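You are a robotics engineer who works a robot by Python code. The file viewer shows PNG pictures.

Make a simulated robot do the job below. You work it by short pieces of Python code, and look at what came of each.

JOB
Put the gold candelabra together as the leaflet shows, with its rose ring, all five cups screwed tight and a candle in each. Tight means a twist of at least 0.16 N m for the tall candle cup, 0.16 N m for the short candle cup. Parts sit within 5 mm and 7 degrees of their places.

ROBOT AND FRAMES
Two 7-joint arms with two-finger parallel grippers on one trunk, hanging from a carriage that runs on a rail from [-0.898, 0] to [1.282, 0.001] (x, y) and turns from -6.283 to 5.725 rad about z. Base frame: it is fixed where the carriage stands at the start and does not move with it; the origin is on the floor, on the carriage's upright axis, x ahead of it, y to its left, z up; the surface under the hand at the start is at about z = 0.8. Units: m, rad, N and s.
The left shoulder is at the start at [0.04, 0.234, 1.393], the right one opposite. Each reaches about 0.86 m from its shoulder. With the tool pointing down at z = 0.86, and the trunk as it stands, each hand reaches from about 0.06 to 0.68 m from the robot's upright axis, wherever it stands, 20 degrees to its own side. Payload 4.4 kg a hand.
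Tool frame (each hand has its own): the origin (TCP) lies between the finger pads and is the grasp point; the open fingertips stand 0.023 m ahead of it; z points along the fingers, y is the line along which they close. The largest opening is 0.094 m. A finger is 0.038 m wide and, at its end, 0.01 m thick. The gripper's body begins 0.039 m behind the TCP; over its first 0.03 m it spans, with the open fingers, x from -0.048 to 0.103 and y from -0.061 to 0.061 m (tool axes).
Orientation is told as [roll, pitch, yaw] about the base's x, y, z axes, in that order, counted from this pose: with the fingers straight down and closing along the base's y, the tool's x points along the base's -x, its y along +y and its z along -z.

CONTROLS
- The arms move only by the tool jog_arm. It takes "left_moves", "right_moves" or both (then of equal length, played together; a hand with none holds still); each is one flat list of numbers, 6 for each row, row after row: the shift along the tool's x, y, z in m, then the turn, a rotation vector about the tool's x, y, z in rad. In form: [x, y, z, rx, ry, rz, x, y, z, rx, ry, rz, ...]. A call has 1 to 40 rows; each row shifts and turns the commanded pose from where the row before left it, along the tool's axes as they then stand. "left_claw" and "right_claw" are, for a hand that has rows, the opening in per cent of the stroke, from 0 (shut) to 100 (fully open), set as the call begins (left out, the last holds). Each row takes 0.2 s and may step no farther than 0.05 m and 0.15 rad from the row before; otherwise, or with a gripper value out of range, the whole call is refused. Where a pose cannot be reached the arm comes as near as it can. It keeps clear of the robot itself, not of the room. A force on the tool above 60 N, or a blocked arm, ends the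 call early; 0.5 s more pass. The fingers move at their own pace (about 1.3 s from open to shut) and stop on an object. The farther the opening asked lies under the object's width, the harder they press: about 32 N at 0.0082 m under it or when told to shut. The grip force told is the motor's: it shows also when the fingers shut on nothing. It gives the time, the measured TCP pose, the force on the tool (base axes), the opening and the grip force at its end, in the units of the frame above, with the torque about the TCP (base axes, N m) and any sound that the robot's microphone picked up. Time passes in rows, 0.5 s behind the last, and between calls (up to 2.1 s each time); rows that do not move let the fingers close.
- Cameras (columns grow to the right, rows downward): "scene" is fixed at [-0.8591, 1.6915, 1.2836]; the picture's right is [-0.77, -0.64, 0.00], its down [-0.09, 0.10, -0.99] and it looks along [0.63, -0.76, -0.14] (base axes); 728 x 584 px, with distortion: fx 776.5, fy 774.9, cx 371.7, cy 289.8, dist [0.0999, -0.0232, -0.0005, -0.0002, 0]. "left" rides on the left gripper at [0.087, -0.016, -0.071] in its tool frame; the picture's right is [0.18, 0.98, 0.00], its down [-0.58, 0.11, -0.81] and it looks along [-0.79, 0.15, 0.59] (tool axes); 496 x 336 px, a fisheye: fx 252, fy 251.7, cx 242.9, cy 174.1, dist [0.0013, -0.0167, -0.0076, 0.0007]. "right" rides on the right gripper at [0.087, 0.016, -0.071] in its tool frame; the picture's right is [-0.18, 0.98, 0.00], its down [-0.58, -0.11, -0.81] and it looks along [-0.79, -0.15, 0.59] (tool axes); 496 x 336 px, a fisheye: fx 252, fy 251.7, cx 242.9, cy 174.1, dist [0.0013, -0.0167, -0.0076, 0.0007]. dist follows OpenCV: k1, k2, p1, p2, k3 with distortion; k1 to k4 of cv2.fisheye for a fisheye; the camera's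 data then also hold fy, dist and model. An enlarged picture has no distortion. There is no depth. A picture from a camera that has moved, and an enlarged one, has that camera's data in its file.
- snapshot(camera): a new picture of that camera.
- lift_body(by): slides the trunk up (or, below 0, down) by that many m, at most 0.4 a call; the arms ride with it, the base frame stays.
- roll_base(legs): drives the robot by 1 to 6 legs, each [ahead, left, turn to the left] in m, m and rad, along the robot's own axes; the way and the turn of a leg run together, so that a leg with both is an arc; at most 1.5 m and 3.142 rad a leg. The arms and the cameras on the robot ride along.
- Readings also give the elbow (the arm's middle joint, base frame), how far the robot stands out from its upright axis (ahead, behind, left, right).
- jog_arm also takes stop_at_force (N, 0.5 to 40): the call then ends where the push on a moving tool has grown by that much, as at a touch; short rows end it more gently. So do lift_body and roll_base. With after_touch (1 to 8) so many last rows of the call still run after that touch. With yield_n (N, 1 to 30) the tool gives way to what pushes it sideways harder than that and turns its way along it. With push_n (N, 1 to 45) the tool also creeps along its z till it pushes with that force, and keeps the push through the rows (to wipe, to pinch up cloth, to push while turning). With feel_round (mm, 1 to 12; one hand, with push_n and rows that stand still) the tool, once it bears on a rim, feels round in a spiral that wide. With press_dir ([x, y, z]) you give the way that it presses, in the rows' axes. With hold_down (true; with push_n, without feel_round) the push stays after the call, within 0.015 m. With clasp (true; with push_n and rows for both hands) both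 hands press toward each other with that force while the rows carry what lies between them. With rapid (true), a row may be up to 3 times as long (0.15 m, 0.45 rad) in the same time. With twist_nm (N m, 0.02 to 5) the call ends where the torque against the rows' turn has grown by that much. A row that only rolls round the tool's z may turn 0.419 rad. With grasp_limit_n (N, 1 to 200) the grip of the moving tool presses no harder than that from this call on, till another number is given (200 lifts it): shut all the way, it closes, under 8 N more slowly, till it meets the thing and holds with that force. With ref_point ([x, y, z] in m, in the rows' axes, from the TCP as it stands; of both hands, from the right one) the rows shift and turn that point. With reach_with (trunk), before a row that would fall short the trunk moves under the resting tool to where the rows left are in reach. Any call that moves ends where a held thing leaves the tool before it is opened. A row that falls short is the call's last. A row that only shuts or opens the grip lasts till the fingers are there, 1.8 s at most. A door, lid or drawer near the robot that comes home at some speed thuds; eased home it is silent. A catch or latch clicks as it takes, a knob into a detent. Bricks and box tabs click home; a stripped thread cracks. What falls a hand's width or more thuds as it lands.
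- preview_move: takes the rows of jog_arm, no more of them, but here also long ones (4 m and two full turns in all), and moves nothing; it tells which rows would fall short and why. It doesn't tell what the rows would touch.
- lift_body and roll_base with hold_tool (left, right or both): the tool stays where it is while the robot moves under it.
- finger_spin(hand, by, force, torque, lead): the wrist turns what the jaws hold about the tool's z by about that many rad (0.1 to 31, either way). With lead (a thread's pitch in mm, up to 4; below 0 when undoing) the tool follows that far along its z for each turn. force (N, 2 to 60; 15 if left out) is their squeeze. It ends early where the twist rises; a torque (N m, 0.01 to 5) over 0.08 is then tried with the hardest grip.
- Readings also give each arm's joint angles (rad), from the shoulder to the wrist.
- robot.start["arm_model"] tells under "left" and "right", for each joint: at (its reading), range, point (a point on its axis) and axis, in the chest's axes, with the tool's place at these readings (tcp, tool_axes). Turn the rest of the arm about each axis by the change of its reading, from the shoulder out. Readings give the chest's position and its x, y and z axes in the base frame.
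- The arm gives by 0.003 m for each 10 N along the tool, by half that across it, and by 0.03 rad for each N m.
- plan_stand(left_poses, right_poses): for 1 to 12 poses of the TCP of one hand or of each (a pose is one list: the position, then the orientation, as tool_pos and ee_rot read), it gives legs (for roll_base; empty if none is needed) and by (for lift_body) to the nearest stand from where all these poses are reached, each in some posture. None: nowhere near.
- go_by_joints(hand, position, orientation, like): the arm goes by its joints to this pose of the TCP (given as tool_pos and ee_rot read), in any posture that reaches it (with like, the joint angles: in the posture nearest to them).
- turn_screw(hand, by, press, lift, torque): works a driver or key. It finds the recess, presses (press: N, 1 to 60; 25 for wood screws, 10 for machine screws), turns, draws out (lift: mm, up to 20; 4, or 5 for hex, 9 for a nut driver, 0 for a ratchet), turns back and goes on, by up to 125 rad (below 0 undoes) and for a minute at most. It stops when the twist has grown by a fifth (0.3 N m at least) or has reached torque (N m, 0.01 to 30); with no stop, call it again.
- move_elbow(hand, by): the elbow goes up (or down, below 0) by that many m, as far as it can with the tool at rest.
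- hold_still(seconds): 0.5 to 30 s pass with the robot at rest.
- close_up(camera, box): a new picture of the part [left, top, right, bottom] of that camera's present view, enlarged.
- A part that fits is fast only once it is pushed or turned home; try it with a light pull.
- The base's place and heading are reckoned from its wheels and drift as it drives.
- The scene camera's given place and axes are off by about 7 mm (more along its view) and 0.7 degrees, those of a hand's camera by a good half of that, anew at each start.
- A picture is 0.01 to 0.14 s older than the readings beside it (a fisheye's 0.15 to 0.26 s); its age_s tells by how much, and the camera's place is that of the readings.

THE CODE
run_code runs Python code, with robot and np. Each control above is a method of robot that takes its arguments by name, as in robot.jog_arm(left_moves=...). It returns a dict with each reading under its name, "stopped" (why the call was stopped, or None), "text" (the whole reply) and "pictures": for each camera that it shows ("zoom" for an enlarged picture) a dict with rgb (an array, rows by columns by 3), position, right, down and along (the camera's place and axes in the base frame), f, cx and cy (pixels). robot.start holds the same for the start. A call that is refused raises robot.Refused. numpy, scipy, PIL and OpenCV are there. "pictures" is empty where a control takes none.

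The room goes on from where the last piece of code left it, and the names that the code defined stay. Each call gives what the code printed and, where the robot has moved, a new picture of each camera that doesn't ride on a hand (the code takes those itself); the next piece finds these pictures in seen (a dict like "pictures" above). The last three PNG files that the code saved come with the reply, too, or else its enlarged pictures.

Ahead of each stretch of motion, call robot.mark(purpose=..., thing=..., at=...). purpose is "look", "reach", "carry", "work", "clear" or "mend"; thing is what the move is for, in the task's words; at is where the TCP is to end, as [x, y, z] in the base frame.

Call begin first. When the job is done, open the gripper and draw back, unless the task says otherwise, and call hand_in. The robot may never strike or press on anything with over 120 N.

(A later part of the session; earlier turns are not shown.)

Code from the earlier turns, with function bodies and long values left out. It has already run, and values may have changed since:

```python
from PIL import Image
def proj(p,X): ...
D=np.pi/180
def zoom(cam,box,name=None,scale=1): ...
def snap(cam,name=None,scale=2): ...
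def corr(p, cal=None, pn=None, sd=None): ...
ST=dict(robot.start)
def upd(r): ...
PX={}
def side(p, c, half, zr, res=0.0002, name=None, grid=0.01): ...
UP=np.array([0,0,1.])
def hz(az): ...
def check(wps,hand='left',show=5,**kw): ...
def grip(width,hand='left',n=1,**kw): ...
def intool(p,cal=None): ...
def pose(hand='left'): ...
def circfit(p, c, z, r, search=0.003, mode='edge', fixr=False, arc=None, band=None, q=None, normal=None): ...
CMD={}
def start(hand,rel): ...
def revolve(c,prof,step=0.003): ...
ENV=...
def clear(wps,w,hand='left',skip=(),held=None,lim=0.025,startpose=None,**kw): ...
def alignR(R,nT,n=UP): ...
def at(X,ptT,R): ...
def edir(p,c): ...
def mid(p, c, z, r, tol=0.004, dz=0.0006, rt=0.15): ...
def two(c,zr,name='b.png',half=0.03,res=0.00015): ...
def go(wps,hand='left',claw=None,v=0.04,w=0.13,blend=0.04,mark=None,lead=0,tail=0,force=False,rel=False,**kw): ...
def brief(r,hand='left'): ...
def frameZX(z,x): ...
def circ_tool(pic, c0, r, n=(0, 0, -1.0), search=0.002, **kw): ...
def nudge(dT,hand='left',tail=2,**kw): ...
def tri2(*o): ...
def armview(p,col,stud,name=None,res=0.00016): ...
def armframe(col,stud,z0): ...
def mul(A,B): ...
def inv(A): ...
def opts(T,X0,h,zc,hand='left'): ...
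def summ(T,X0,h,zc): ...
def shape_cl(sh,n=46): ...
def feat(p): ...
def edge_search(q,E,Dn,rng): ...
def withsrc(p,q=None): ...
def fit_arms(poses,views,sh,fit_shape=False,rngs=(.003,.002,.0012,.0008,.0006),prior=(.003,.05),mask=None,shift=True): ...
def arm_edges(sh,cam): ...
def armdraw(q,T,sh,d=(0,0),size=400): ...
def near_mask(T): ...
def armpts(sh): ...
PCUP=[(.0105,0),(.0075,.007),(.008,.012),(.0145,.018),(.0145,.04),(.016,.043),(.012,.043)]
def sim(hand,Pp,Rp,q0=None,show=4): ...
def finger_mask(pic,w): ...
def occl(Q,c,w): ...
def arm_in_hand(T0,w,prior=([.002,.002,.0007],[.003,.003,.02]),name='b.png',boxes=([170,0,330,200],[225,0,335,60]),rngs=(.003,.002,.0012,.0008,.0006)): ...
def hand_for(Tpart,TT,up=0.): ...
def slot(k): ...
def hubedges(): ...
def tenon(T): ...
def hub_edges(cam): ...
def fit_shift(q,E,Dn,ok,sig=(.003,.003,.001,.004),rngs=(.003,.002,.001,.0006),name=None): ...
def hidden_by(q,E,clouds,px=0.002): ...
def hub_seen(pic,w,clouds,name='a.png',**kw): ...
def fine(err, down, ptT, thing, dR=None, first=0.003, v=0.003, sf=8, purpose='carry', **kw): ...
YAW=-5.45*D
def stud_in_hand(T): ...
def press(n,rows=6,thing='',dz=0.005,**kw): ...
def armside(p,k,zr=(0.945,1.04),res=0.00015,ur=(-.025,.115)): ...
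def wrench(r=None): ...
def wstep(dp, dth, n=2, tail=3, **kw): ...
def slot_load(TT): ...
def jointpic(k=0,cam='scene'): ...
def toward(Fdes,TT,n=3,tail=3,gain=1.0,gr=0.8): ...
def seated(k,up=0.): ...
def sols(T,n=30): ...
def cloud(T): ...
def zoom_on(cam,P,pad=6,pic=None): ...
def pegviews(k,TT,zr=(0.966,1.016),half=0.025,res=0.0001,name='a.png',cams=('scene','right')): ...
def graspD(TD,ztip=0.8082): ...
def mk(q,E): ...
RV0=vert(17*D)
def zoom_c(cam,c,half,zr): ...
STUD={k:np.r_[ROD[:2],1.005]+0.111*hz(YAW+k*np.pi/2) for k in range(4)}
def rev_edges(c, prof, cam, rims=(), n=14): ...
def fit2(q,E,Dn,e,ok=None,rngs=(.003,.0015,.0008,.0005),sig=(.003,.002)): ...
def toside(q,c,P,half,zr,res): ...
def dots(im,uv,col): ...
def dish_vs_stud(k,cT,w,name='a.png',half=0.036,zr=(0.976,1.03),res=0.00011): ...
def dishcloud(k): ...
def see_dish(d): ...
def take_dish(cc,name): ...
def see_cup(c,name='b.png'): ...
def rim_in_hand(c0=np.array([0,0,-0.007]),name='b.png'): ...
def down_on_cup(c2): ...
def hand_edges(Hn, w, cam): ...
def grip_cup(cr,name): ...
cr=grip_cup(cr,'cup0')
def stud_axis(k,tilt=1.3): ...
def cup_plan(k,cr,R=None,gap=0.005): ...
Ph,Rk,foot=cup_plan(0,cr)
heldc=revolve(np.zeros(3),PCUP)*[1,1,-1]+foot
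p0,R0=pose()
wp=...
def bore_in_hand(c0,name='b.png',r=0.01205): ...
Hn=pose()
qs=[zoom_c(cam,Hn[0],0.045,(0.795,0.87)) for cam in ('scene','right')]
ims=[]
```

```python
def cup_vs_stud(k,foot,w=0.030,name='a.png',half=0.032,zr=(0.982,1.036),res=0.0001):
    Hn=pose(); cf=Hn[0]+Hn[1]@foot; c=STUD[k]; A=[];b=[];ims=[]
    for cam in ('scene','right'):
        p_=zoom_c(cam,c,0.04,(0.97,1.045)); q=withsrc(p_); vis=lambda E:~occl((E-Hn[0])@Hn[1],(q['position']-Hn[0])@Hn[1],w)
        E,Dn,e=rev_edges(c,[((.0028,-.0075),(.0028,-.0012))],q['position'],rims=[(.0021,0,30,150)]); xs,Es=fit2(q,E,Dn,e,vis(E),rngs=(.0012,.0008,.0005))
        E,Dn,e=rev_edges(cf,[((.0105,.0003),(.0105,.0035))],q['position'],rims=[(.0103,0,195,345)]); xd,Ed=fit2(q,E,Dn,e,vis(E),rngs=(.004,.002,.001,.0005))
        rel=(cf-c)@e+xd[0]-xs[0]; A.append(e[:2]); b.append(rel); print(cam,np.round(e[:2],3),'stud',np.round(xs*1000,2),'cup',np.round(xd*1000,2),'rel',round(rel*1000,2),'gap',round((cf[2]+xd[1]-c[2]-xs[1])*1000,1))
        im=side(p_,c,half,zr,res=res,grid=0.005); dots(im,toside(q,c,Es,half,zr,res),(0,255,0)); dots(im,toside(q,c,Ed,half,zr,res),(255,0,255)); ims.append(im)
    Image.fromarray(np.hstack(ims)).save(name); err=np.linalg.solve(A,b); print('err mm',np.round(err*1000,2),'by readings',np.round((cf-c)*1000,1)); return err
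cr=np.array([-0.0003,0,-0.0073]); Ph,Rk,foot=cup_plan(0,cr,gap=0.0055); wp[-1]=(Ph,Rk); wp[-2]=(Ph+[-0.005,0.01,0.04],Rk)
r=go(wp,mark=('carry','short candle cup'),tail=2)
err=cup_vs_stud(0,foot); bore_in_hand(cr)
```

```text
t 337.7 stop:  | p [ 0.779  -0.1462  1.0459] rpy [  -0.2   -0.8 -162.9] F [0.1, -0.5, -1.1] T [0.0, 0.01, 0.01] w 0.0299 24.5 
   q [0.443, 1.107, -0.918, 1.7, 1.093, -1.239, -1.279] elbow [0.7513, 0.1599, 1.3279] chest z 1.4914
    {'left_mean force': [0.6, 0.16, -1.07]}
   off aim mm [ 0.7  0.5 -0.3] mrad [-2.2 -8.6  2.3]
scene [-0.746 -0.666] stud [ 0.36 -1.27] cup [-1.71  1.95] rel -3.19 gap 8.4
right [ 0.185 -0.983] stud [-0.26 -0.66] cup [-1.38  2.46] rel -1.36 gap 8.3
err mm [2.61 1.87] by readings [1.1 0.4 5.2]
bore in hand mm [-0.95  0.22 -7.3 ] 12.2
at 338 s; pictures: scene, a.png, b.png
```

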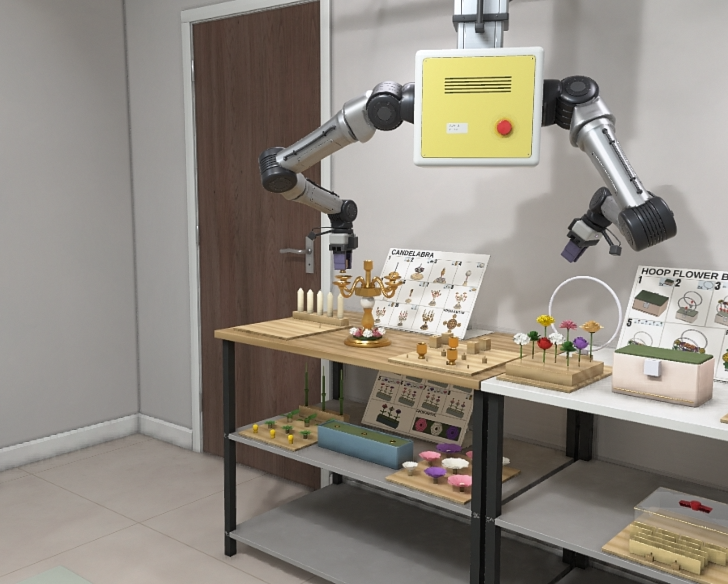

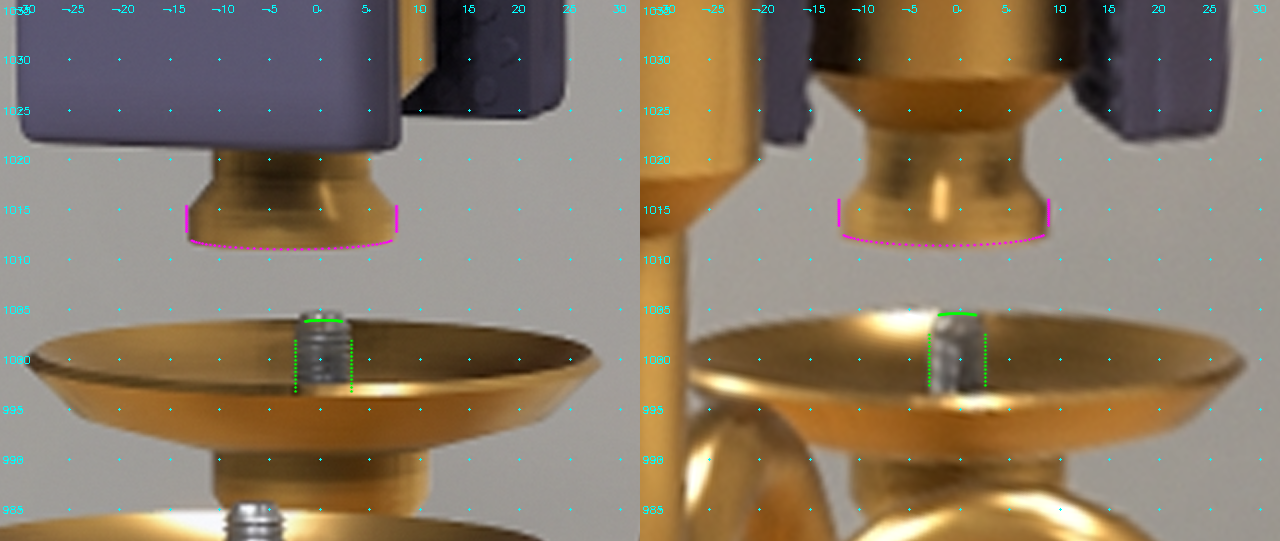

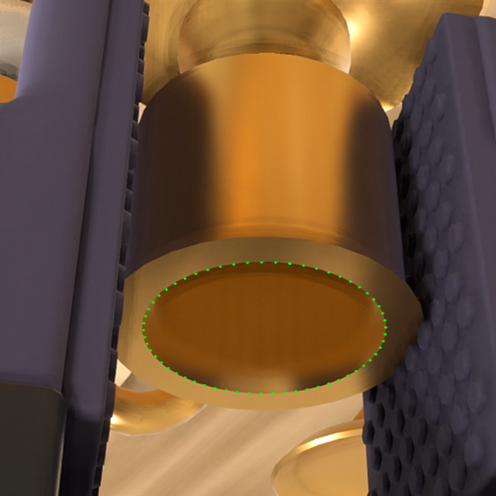

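```python
r=fine(np.array([0.00245,0.0018]),0.019,foot,'short candle cup',first=0.003,v=0.003,sf=4,tail=1)
two(STUD[0],(0.982,1.036),name='a.png',half=0.032,res=0.0001); print(r['text'][r['text'].find('left joints allow'):][:90])
```

```text
t 339.6 stop: stopped in row 7 (left hand): the force on the tool changed by as much as was asked; the commanded pose now lies on the row's line, as far along as the tool got | p [ 0.776  -0.1496  1.0397] rpy [  -0.1   -0.9 -162.8] F [0.0, -1.3, 1.9] T [0.0, -0.01, 0.01] w 0.0299 24.5 
   q [0.438, 1.089, -0.923, 1.688, 1.077, -1.23, -1.276] elbow [0.7524, 0.1543, 1.3229] chest z 1.4913
   off aim mm [-0.5 -1.6 12.8] mrad [-3.8 -3.4  3.4]
left joints allow a turn about the tool's z of: [1.745, -5.76]
trunk travel left (down, up
at 340 s; pictures: scene, a.png
```

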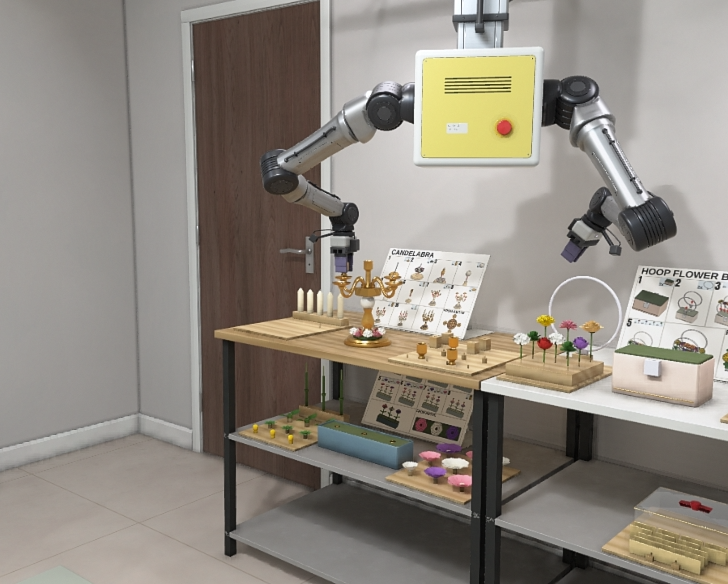

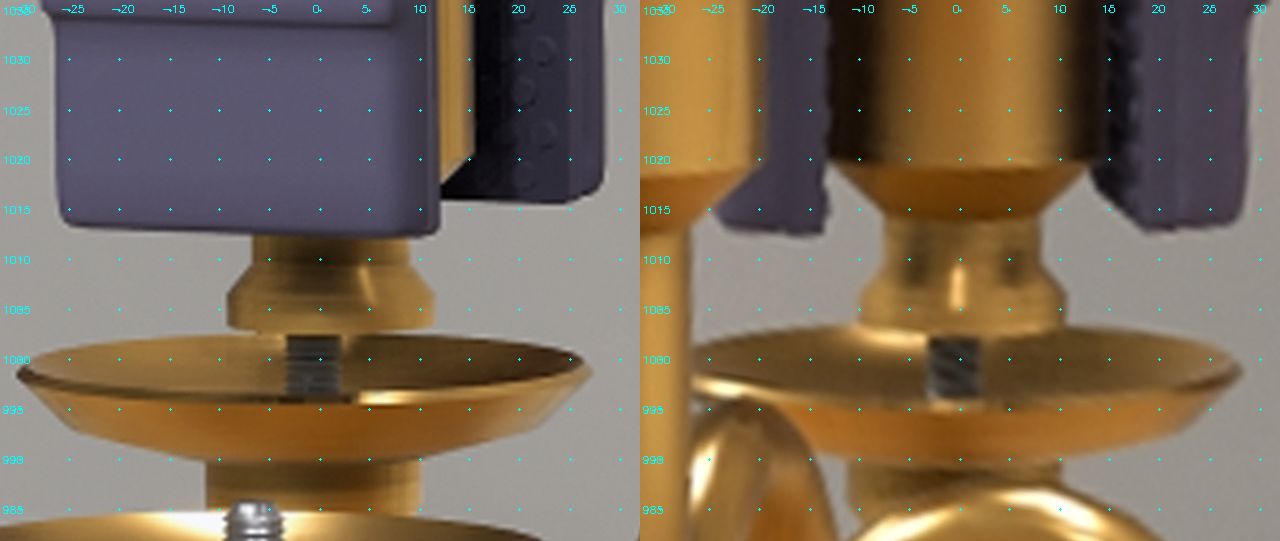

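```python
p0,R0=pose()
r=go([(p0+[0.0009,0.0008,0.003],R0)],v=0.003,rel=True,mark=('mend','short candle cup'),tail=2)
err=cup_vs_stud(0,foot)
```

```text
t 340.5 stop:  | p [ 0.776  -0.1477  1.0392] rpy [  -0.2   -0.9 -162.9] F [-0.2, -0.3, -0.5] T [-0.03, 0.01, -0.01] w 0.0299 23.6 
   q [0.438, 1.094, -0.922, 1.691, 1.082, -1.232, -1.278] elbow [0.7523, 0.1559, 1.3253] chest z 1.4914
    {'left_mean force': [0.35, -0.21, -0.6]}
   off aim mm [-0.9  1.1 -3.5] mrad [ 1.4 -0.2 -2.2]
scene [-0.747 -0.665] stud [-0.09 -0.85] cup [-1.96  0.91] rel 0.32 gap 0.3
right [ 0.184 -0.983] stud [-0.63 -2.11] cup [-1.18  2.4 ] rel 0.21 gap 3.0
err mm [-0.2  -0.25] by readings [-1.9 -1.1 -1.5]
at 341 s; pictures: scene, a.png
```

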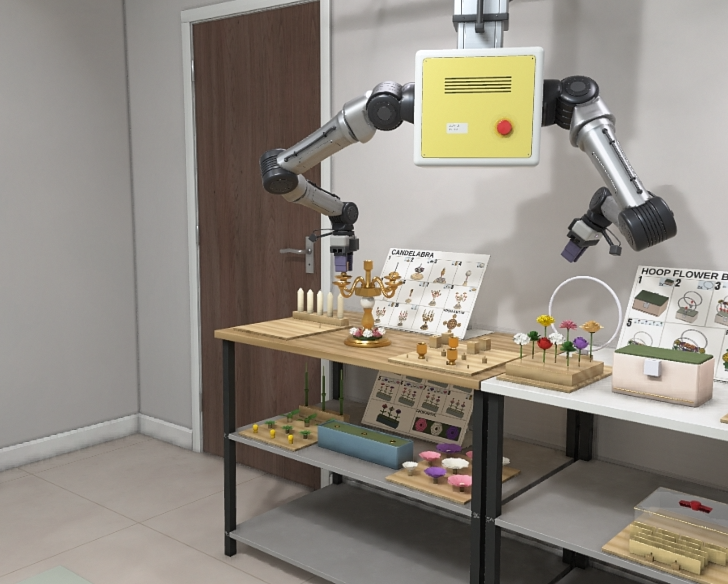

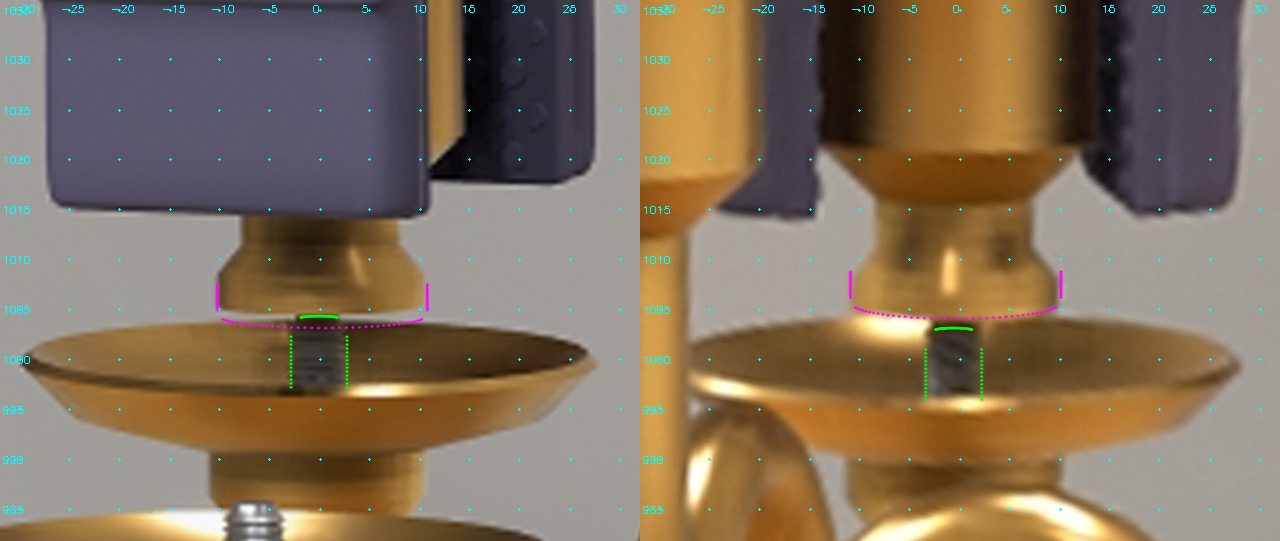

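```python
def lower_on(k,err,dist,thing='short candle cup',sf=4,first=0.0008,v=0.003):
    n=stud_axis(k); p,R=start('left',True); e=-np.r_[err[:2],0]
    return go([(p+e-first*n,R),(p+e-dist*n,R)],v=v,blend=0.0005,rel=True,mark=('carry',thing),stop_at_force=sf,tail=1)
r=lower_on(0,np.array([-0.0001,-0.0001]),0.013)
two(STUD[0],(0.982,1.036),name='a.png',half=0.032,res=0.0001);
```

```text
t 342.4 stop: stopped in row 7 (left hand): the force on the tool changed by as much as was asked; the commanded pose now lies on the row's line, as far along as the tool got | p [ 0.7752 -0.148   1.0306] rpy [  -0.3   -1.  -162.7] F [0.7, -1.2, 1.0] T [-0.04, -0.05, 0.01] w 0.0299 24.0 
   q [0.433, 1.082, -0.925, 1.669, 1.073, -1.218, -1.286] elbow [0.7473, 0.1514, 1.3197] chest z 1.4914
   off aim mm [-0.6 -0.4  4.4] mrad [1.4 1.  1.4]
at 342 s; pictures: scene, a.png
```

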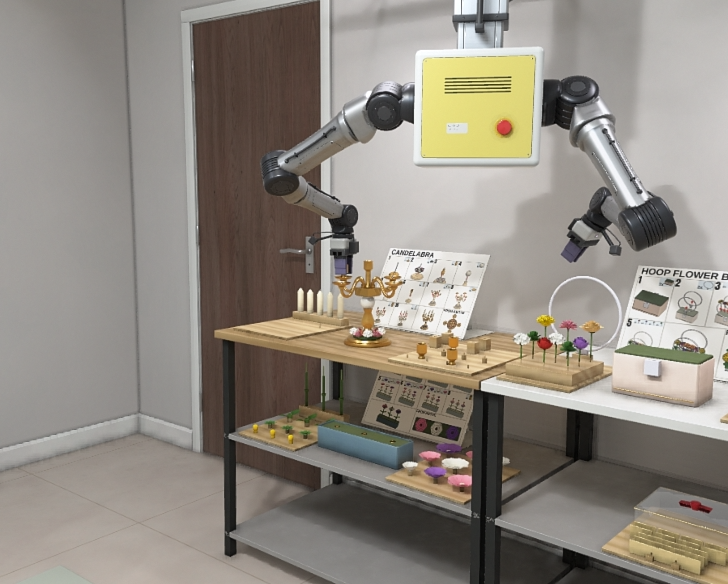

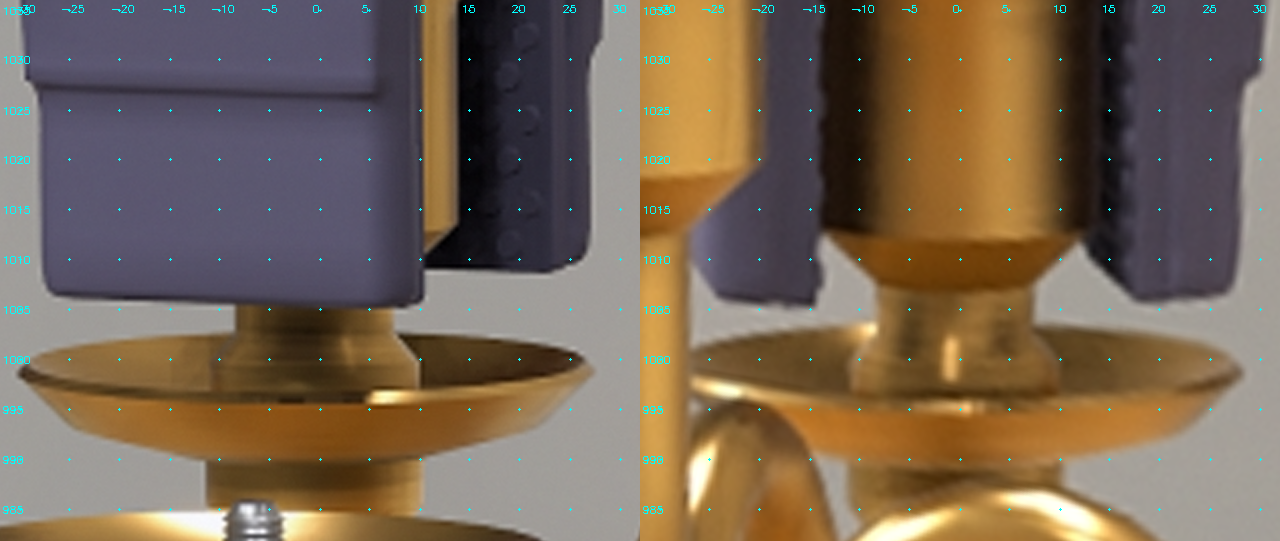

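```python
def spin(by=31,torque=0.25):
    robot.mark(purpose='work',thing='short candle cup',at=[float(a) for a in np.array(ST['left_tool_pos'])-[0,0,0.003]])
    r=upd(robot.finger_spin(hand='left',by=by,force=15,torque=torque,lead=1.0)); CMD['left']=None; brief(r); t=r['text']; print(t[:t.find('time:')],'...',t[t.find('chest axes'):].split('\n',1)[-1]); return r
r=spin()
two(STUD[0],(0.982,1.046),name='a.png',half=0.036,res=0.00011); Image.fromarray(snap('left')['rgb']).resize((992,672)).save('b.png')
```

```text
t 402.7 stop:  | p [ 0.7771 -0.1487  1.0292] rpy [  0.5  -0.3 116.4] F [-0.3, -0.7, 0.3] T [0.0, 0.01, -0.02] w 0.0469 0.0 
   q [0.508, 1.098, -1.037, 1.667, 1.093, -1.18, -2.667] elbow [0.7632, 0.1458, 1.3303] chest z 1.4914
    {'left_mean force': [0.1, 0.11, 0.02], 'fingers rolled': 17.104, 'strokes': 6}
 ... fingers rolled: 17.104
strokes: 6
at 403 s; pictures: scene, a.png, b.png
```

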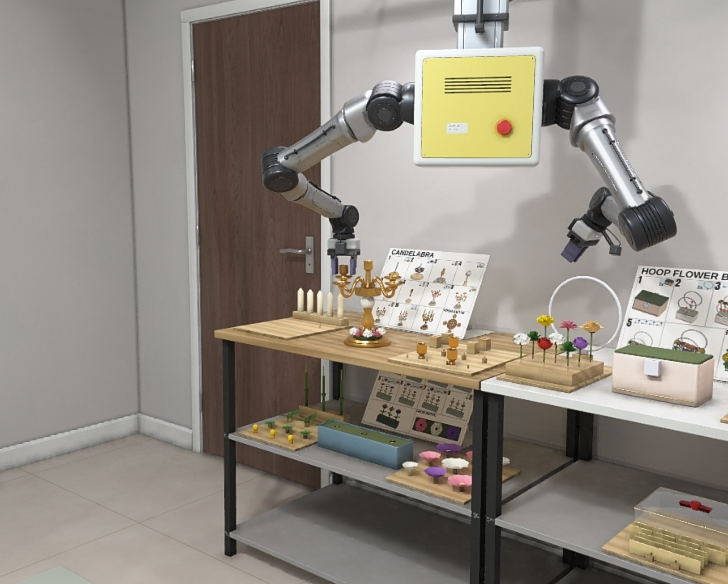

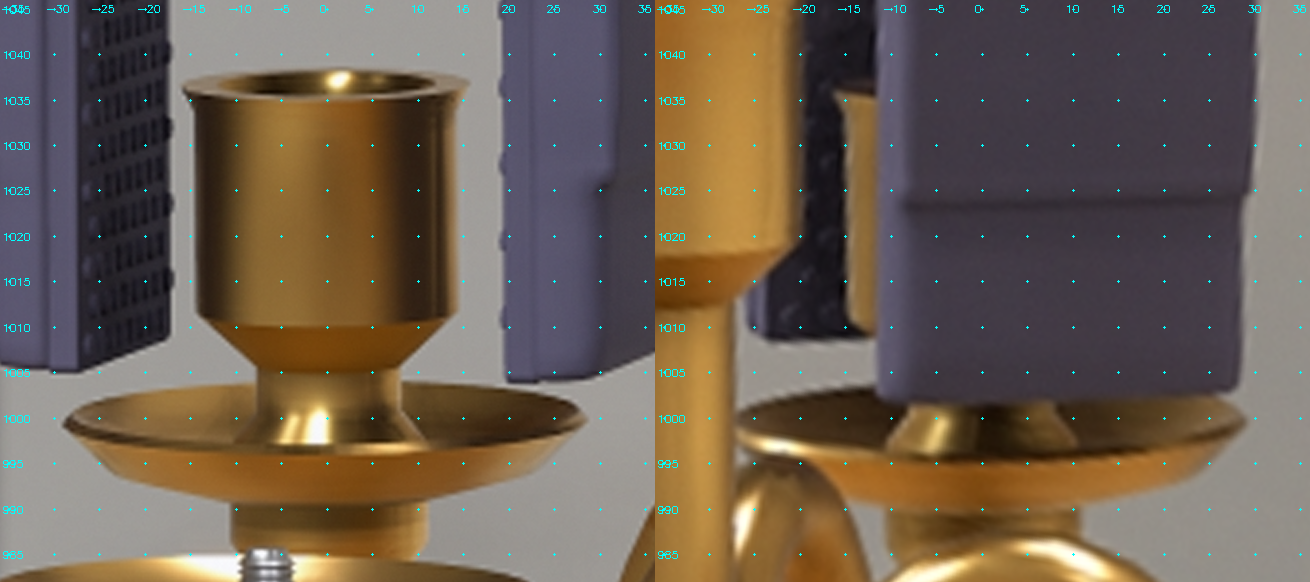

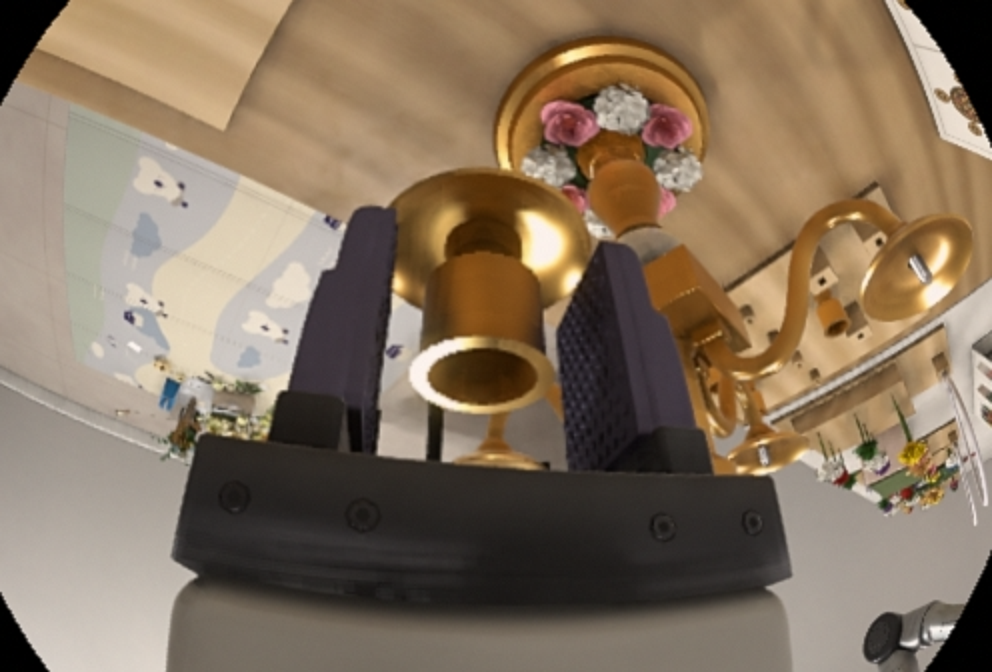

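```python
print(r['stopped'], r['text'][:200])
r=spin(by=15)
print(r['stopped'])
two(STUD[0],(0.982,1.046),name='a.png',half=0.036,res=0.00011);
```

```text
None time: 402.7
left_tool_pos: [0.7768, -0.1481, 1.0303]
left_ee_rot: [0.011, -0.007, 2.031]
left_ft_force: [-0.3, -0.7, 0.3]
left_mean force: [0.1, 0.11, 0.02]
left_torque: [0.0, 0.01, -0.02]
left_grippe
t 429.1 stop: the twist at the wrist rose to the torque asked for | p [ 0.7756 -0.1502  1.0289] rpy [  0.4  -0.2 157.4] F [0.1, -1.2, -0.1] T [-0.02, -0.05, 0.01] w 0.0463 0.0 
   q [0.443, 1.079, -0.942, 1.669, 1.063, -1.21, -1.967] elbow [0.7505, 0.1517, 1.3156] chest z 1.4914
    {'left_mean force': [-0.03, -0.08, -0.08], 'fingers rolled': 2.67, 'strokes': 3}
 ... fingers rolled: 2.67
strokes: 3
stopped: the twist at the wrist rose to the torque asked for
the twist at the wrist rose to the torque asked for
at 429 s; pictures: scene, a.png
```

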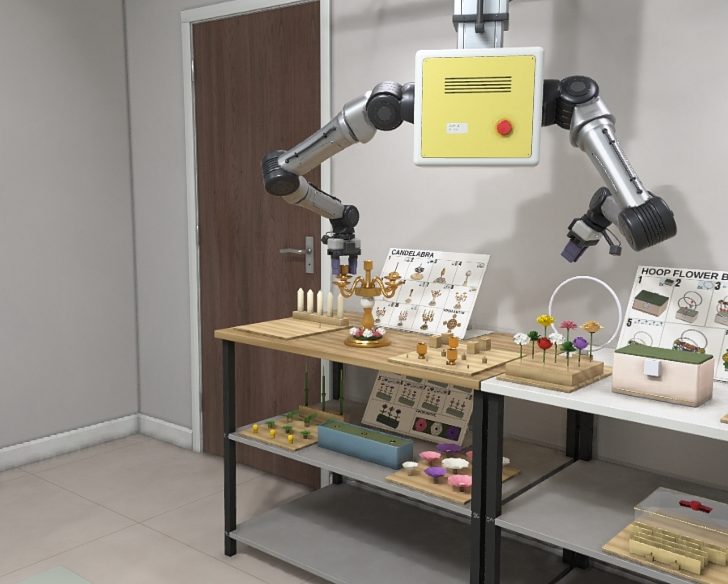

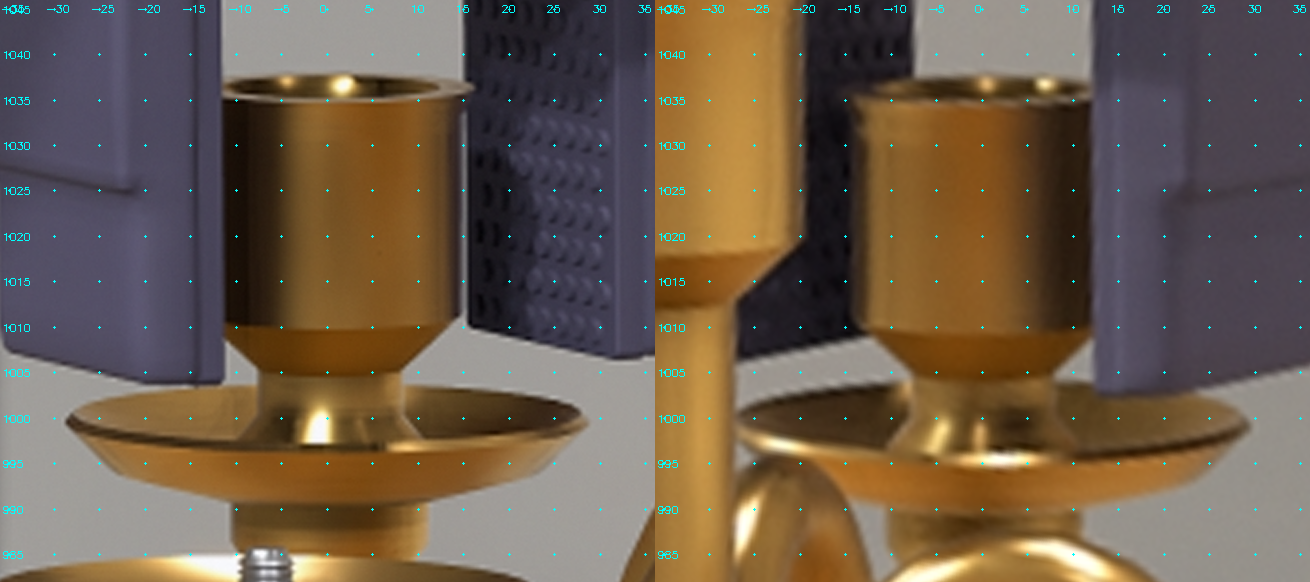

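```python
def cupcloud(k): return revolve(np.r_[STUD[k][:2],0.9935],PCUP)
ENV['top0']=cupcloud(0); c_=PX['cup2']; p0,R0=pose()
wp=[(p0+[0,0,0.065],R0),(np.array([0.66,-0.20,1.115]),None),(np.array([0.42,-0.19,1.07]),RV0),(np.r_[c_[:2],0.94],RV0),(np.r_[c_[:2],c_[2]+0.032],RV0)]
clear(wp,0.046,lim=0.04); clear([(c_-[0,0,0.007],RV0)],0.044,startpose=wp[-1],lim=0.04); check(wp+[(c_-[0,0,0.007],RV0)],show=0)
```

```text
clear(mm) of 80: {'top0': (3.2, 'f-', 4), 'pan0': (4.6, 'f-', 0), 'cup2': (11.4, 'f-', 79), 'armA': (13.7, 'f-', 0), 'tall': (27.8, 'f-', 19), 'blk3': (30.5, 'f-', 79), 'blk1': (35.5, 'f+', 79)}
clear(mm) of 8: {'cup2': (6.0, 'f-', 6), 'table': (21.4, '', 7), 'blk3': (24.4, 'f-', 4), 'blk1': (30.6, 'f+', 7)}
forearm clearance (0.063, 'pan2', 19)
19 every row is in reach
at 429 s; pictures: scene
```

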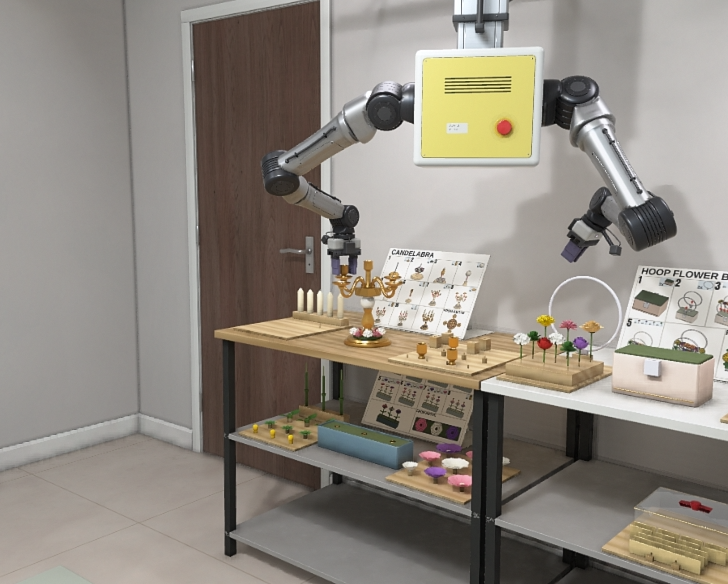

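```python
wp[0]=(p0+[0,0,0.082],R0)
r=go(wp,mark=('reach','short candle cup'),tail=2)
cc,c2=see_cup(c_)
```

```text
t 433.2 stop:  | p [ 0.375  -0.1766  0.8842] rpy [  -0.     0.  -163.4] F [0.4, -0.7, 1.1] T [0.01, 0.0, -0.03] w 0.0463 0.0 
   q [0.206, 0.4, -1.276, 1.669, 0.319, -1.356, -0.588] elbow [0.5676, 0.0694, 1.1461] chest z 1.4914
    {'left_mean force': [0.4, -0.18, -0.14]}
   off aim mm [0.5 2.2 1.8] mrad [ 0.6 -0.1 -6.3]
cup rim in tool [-0.0007  0.002   0.0338] 0.0161 by size [0.     0.0019 0.0329] by map [-0.0011  0.002   0.0338]
at 433 s; pictures: scene, b.png
```

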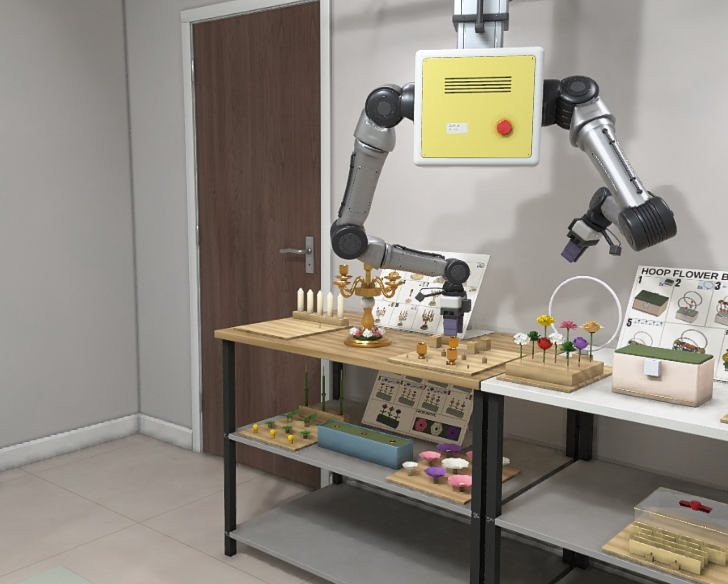

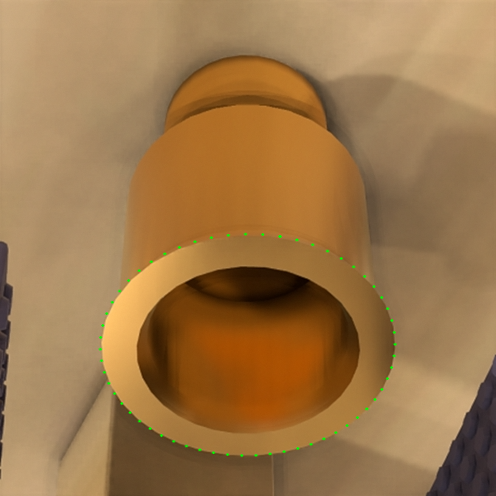

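```python
def down_on_cup(c2):
    p0,R0=pose(); e=p0+R0@[c2[0],c2[1],c2[2]+0.0065]
    go([(e+[0,0,0.018],RV0),(e,RV0)],claw=0.044,v=0.015,blend=0.008,rel=True,mark=('reach','short candle cup'),tail=2); return rim_in_hand()
def grip_cup(cr,name):
    r=nudge([cr[0]+0.0004,cr[1],0],tail=1,left_claw=0,grasp_limit_n=25)
    if r['left_gripper_force']<18: r=grip(0.0)
    ENV.pop(name); cc,rr=bore_in_hand(cr*[0,0,1]); cam=intool(snap('left'))['position']; c=cam+(cc-cam)*0.0122/rr; print('rim by size',np.round(c*1000,2)); return c
cr=down_on_cup(c2); assert np.abs(cr[:2]).max()<0.003
cr=grip_cup(cr,'cup2')
Ph,Rk,foot=cup_plan(3,np.array([0,0,cr[2]-0.001]),gap=0.005)
p0,R0=pose()
wp=[(p0+[0,0,0.09],RV0),(np.array([0.43,-0.205,1.07]),RV0),(np.array([0.59,-0.24,1.10]),None),(Ph+[-0.008,0,0.04],Rk),(Ph,Rk)]
clear(wp,0.032,held=heldc,lim=0.04); check(wp,show=0)
```

```text
t 434.5 stop:  | p [ 0.374  -0.1802  0.8439] rpy [   0.   -0. -163.] F [0.3, -0.5, -0.2] T [-0.01, -0.02, 0.03] w 0.044 0.1 
   q [0.201, 0.353, -1.281, 1.51, 0.309, -1.243, -0.609] elbow [0.5521, 0.0622, 1.1389] chest z 1.4914
    {'left_mean force': [-0.25, 0.31, -0.32]}
   off aim mm [-1.6 -1.9 -0.9] mrad [-0.7  0.4  0.5]
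rim in hand mm [-0.98 -0.31 -6.33]
t 435.9 stop:  | p [ 0.3737 -0.1802  0.8441] rpy [   0.   -0. -163.] F [-0.8, 0.0, -0.1] T [0.03, 0.0, 0.0] w 0.0294 24.0 
   q [0.201, 0.353, -1.281, 1.511, 0.309, -1.243, -0.609] elbow [0.5521, 0.0622, 1.1389] chest z 1.4914
bore in hand mm [-1.14  0.22 -6.33] 12.18
rim by size [-1.31  0.25 -6.22]
clear(mm) of 65: {'held/armC': (3.5, '', 64), 'held/pan3': (8.8, '', 64), 'armC': (19.9, 'f-', 64), 'pan3': (21.2, 'f+', 64), 'blk3': (21.3, 'f-', 1), 'table': (22.1, '', 0), 'held/blk3': (23.6, '', 0), 'blk1': (33.0, 'f+', 0)}
forearm clearance (0.063, 'pan2', 0)
15 every row is in reach
at 436 s; pictures: scene, b.png
```

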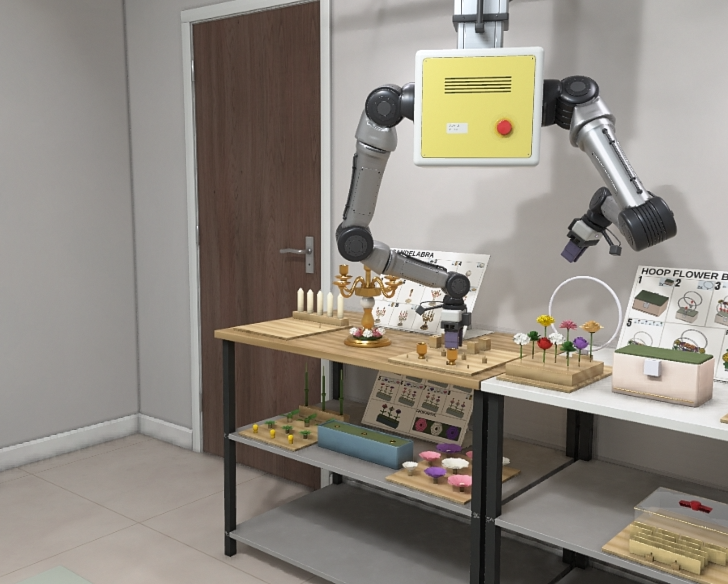

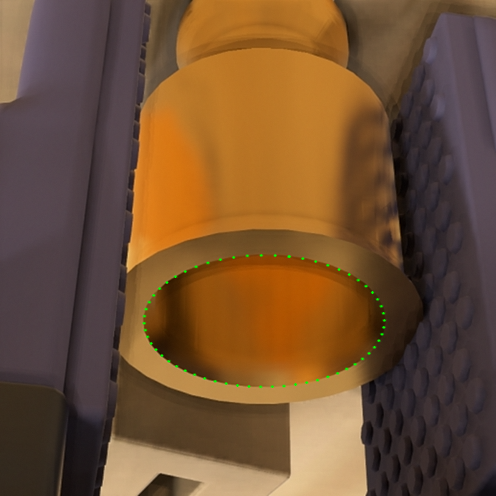

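```python
r=go(wp,mark=('carry','short candle cup'),tail=2)
err=cup_vs_stud(3,foot)
```

```text
t 439.4 stop:  | p [ 0.6562 -0.2478  1.0468] rpy [  -1.     0.5 -163. ] F [0.8, 1.0, -0.4] T [-0.01, 0.01, -0.01] w 0.0294 23.6 
   q [0.487, 0.764, -0.897, 1.765, 0.846, -1.529, -1.037] elbow [0.7115, 0.0701, 1.2512] chest z 1.4917
    {'left_mean force': [0.13, -0.24, -0.73]}
   off aim mm [ 0.3 -0.2  1. ] mrad [-4.1 -1.4 -0.5]
scene [-0.787 -0.617] stud [ 0.23 -0.46] cup [-0.64 -1.17] rel -0.85 gap 5.3
right [ 0.074 -0.997] stud [-0.46 -0.58] cup [-1.27 -0.64] rel -0.31 gap 5.9
err mm [0.79 0.36] by readings [ 0.3 -0.5  6. ]
at 439 s; pictures: scene, a.png
```

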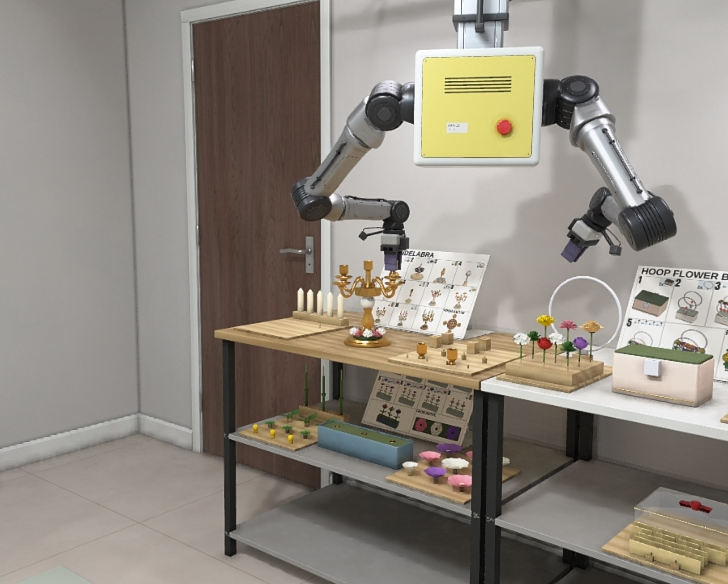

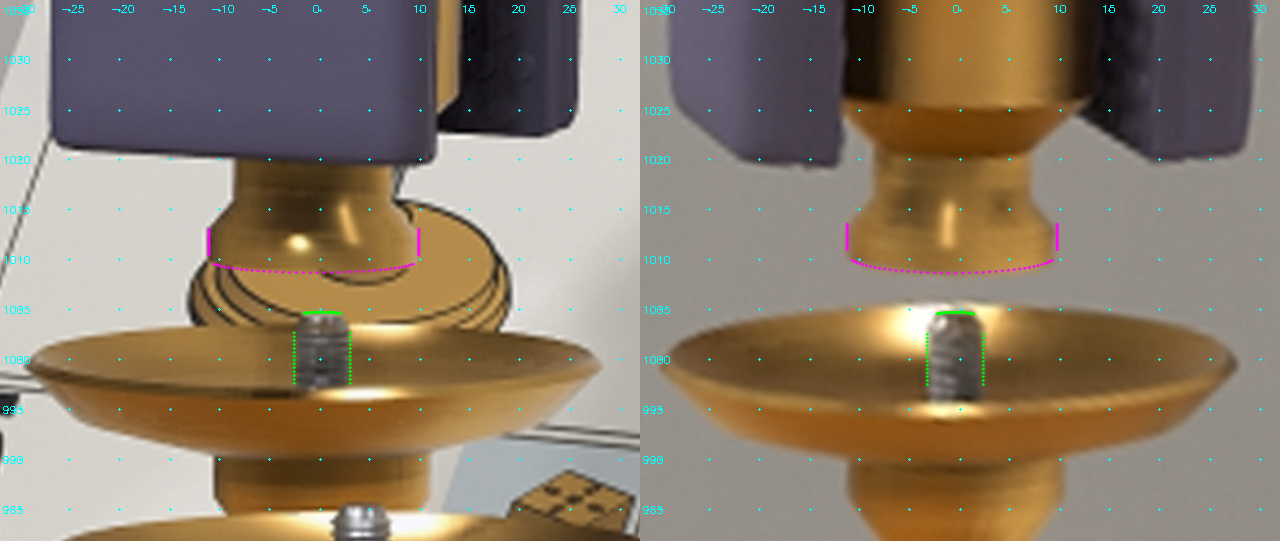

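```python
r=lower_on(3,np.array([0.0007,0.0003]),0.0175,first=0.002)
two(STUD[3],(0.982,1.036),name='a.png',half=0.032,res=0.0001);
```

```text
t 441.6 stop: stopped in row 8 (left hand): the force on the tool changed by as much as was asked; the commanded pose now lies on the row's line, as far along as the tool got | p [ 0.6554 -0.2492  1.0324] rpy [  -0.9    0.4 -163. ] F [0.1, -0.7, 0.4] T [-0.13, 0.02, -0.05] w 0.0295 23.2 
   q [0.476, 0.752, -0.906, 1.733, 0.833, -1.499, -1.049] elbow [0.7073, 0.0684, 1.2415] chest z 1.4916
   off aim mm [-0.1 -1.5  3.1] mrad [-4.9  0.5 -0.4]
at 442 s; pictures: scene, a.png
```

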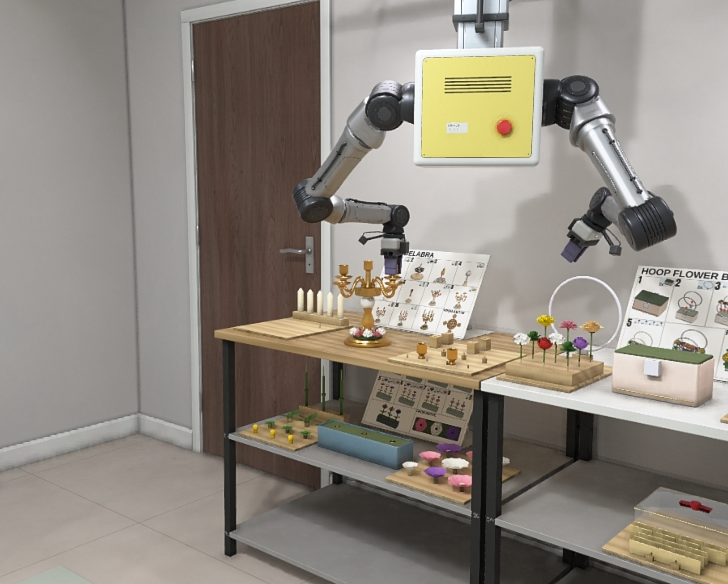

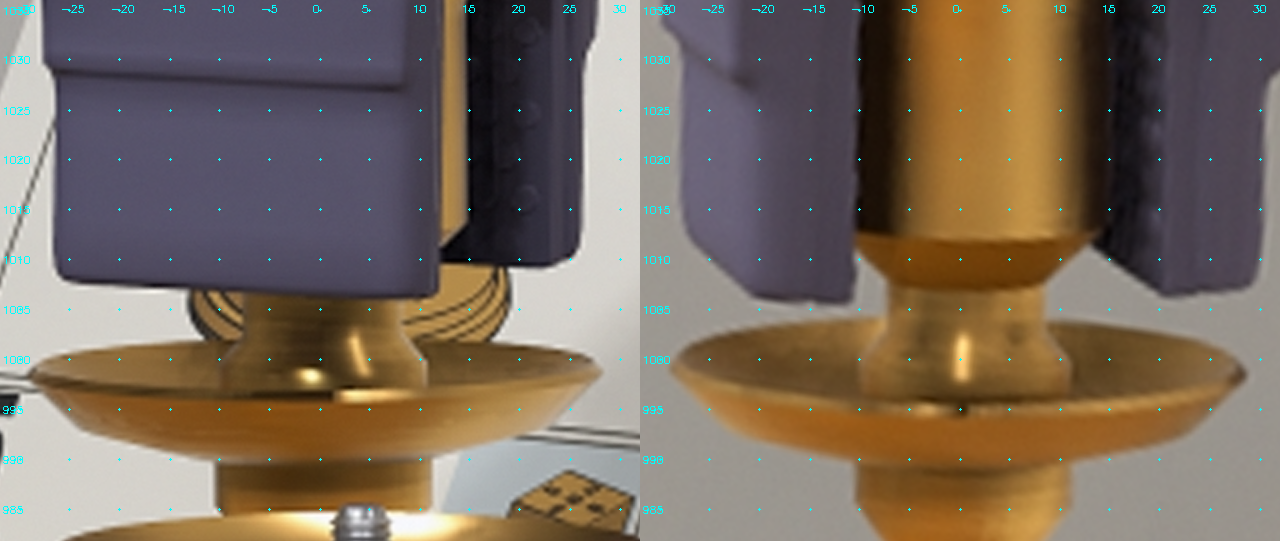

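```python
r=spin()
two(STUD[3],(0.982,1.046),name='a.png',half=0.036,res=0.00011);
```

```text
t 503.1 stop:  | p [ 0.6541 -0.247   1.0312] rpy [ 0.6 -0.7 96.3] F [0.1, 0.9, -0.7] T [0.0, -0.03, 0.0] w 0.0459 0.1 
   q [0.749, 0.85, -1.316, 1.73, 0.997, -1.293, -2.662] elbow [0.744, 0.046, 1.3009] chest z 1.4916
    {'left_mean force': [-0.22, 0.03, -0.17], 'fingers rolled': 17.453, 'strokes': 7}
 ... fingers rolled: 17.453
strokes: 7
at 503 s; pictures: scene, a.png
```

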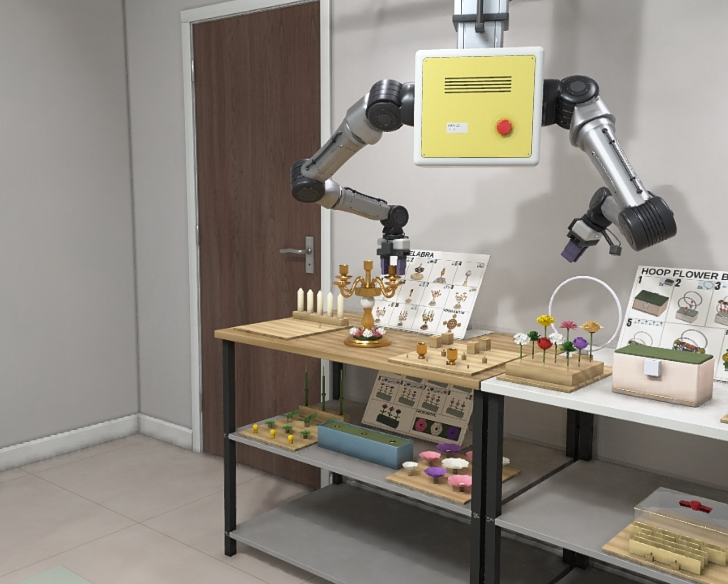

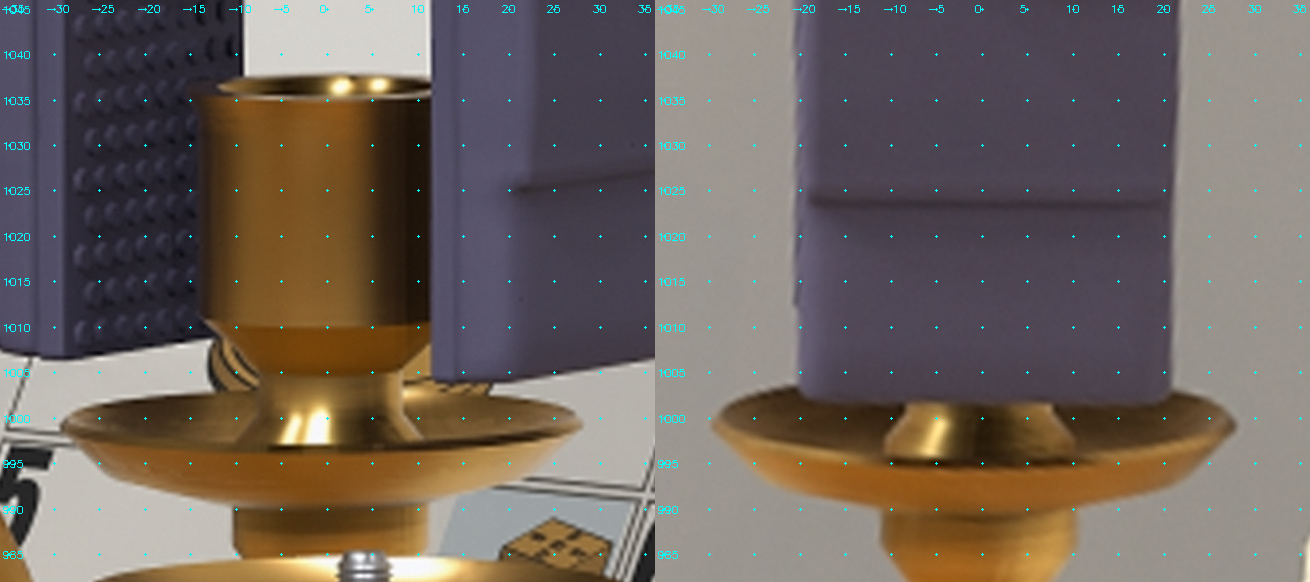

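```python
r=spin(by=15)
two(STUD[3],(0.982,1.046),name='a.png',half=0.036,res=0.00011);
```

```text
t 544.6 stop: the twist at the wrist rose to the torque asked for | p [ 0.6485 -0.2432  1.0323] rpy [ -0.2   0.4 -98.6] F [-0.2, -0.4, 0.8] T [-0.02, 0.0, 0.03] w 0.0443 0.0 
   q [0.389, 0.716, -0.785, 1.758, 0.775, -1.548, 0.033] elbow [0.69, 0.0821, 1.2277] chest z 1.4916
    {'left_mean force': [0.78, -0.13, -0.14], 'fingers rolled': 3.299, 'strokes': 5}
 ... fingers rolled: 3.299
strokes: 5
stopped: the twist at the wrist rose to the torque asked for
at 545 s; pictures: scene, a.png
```

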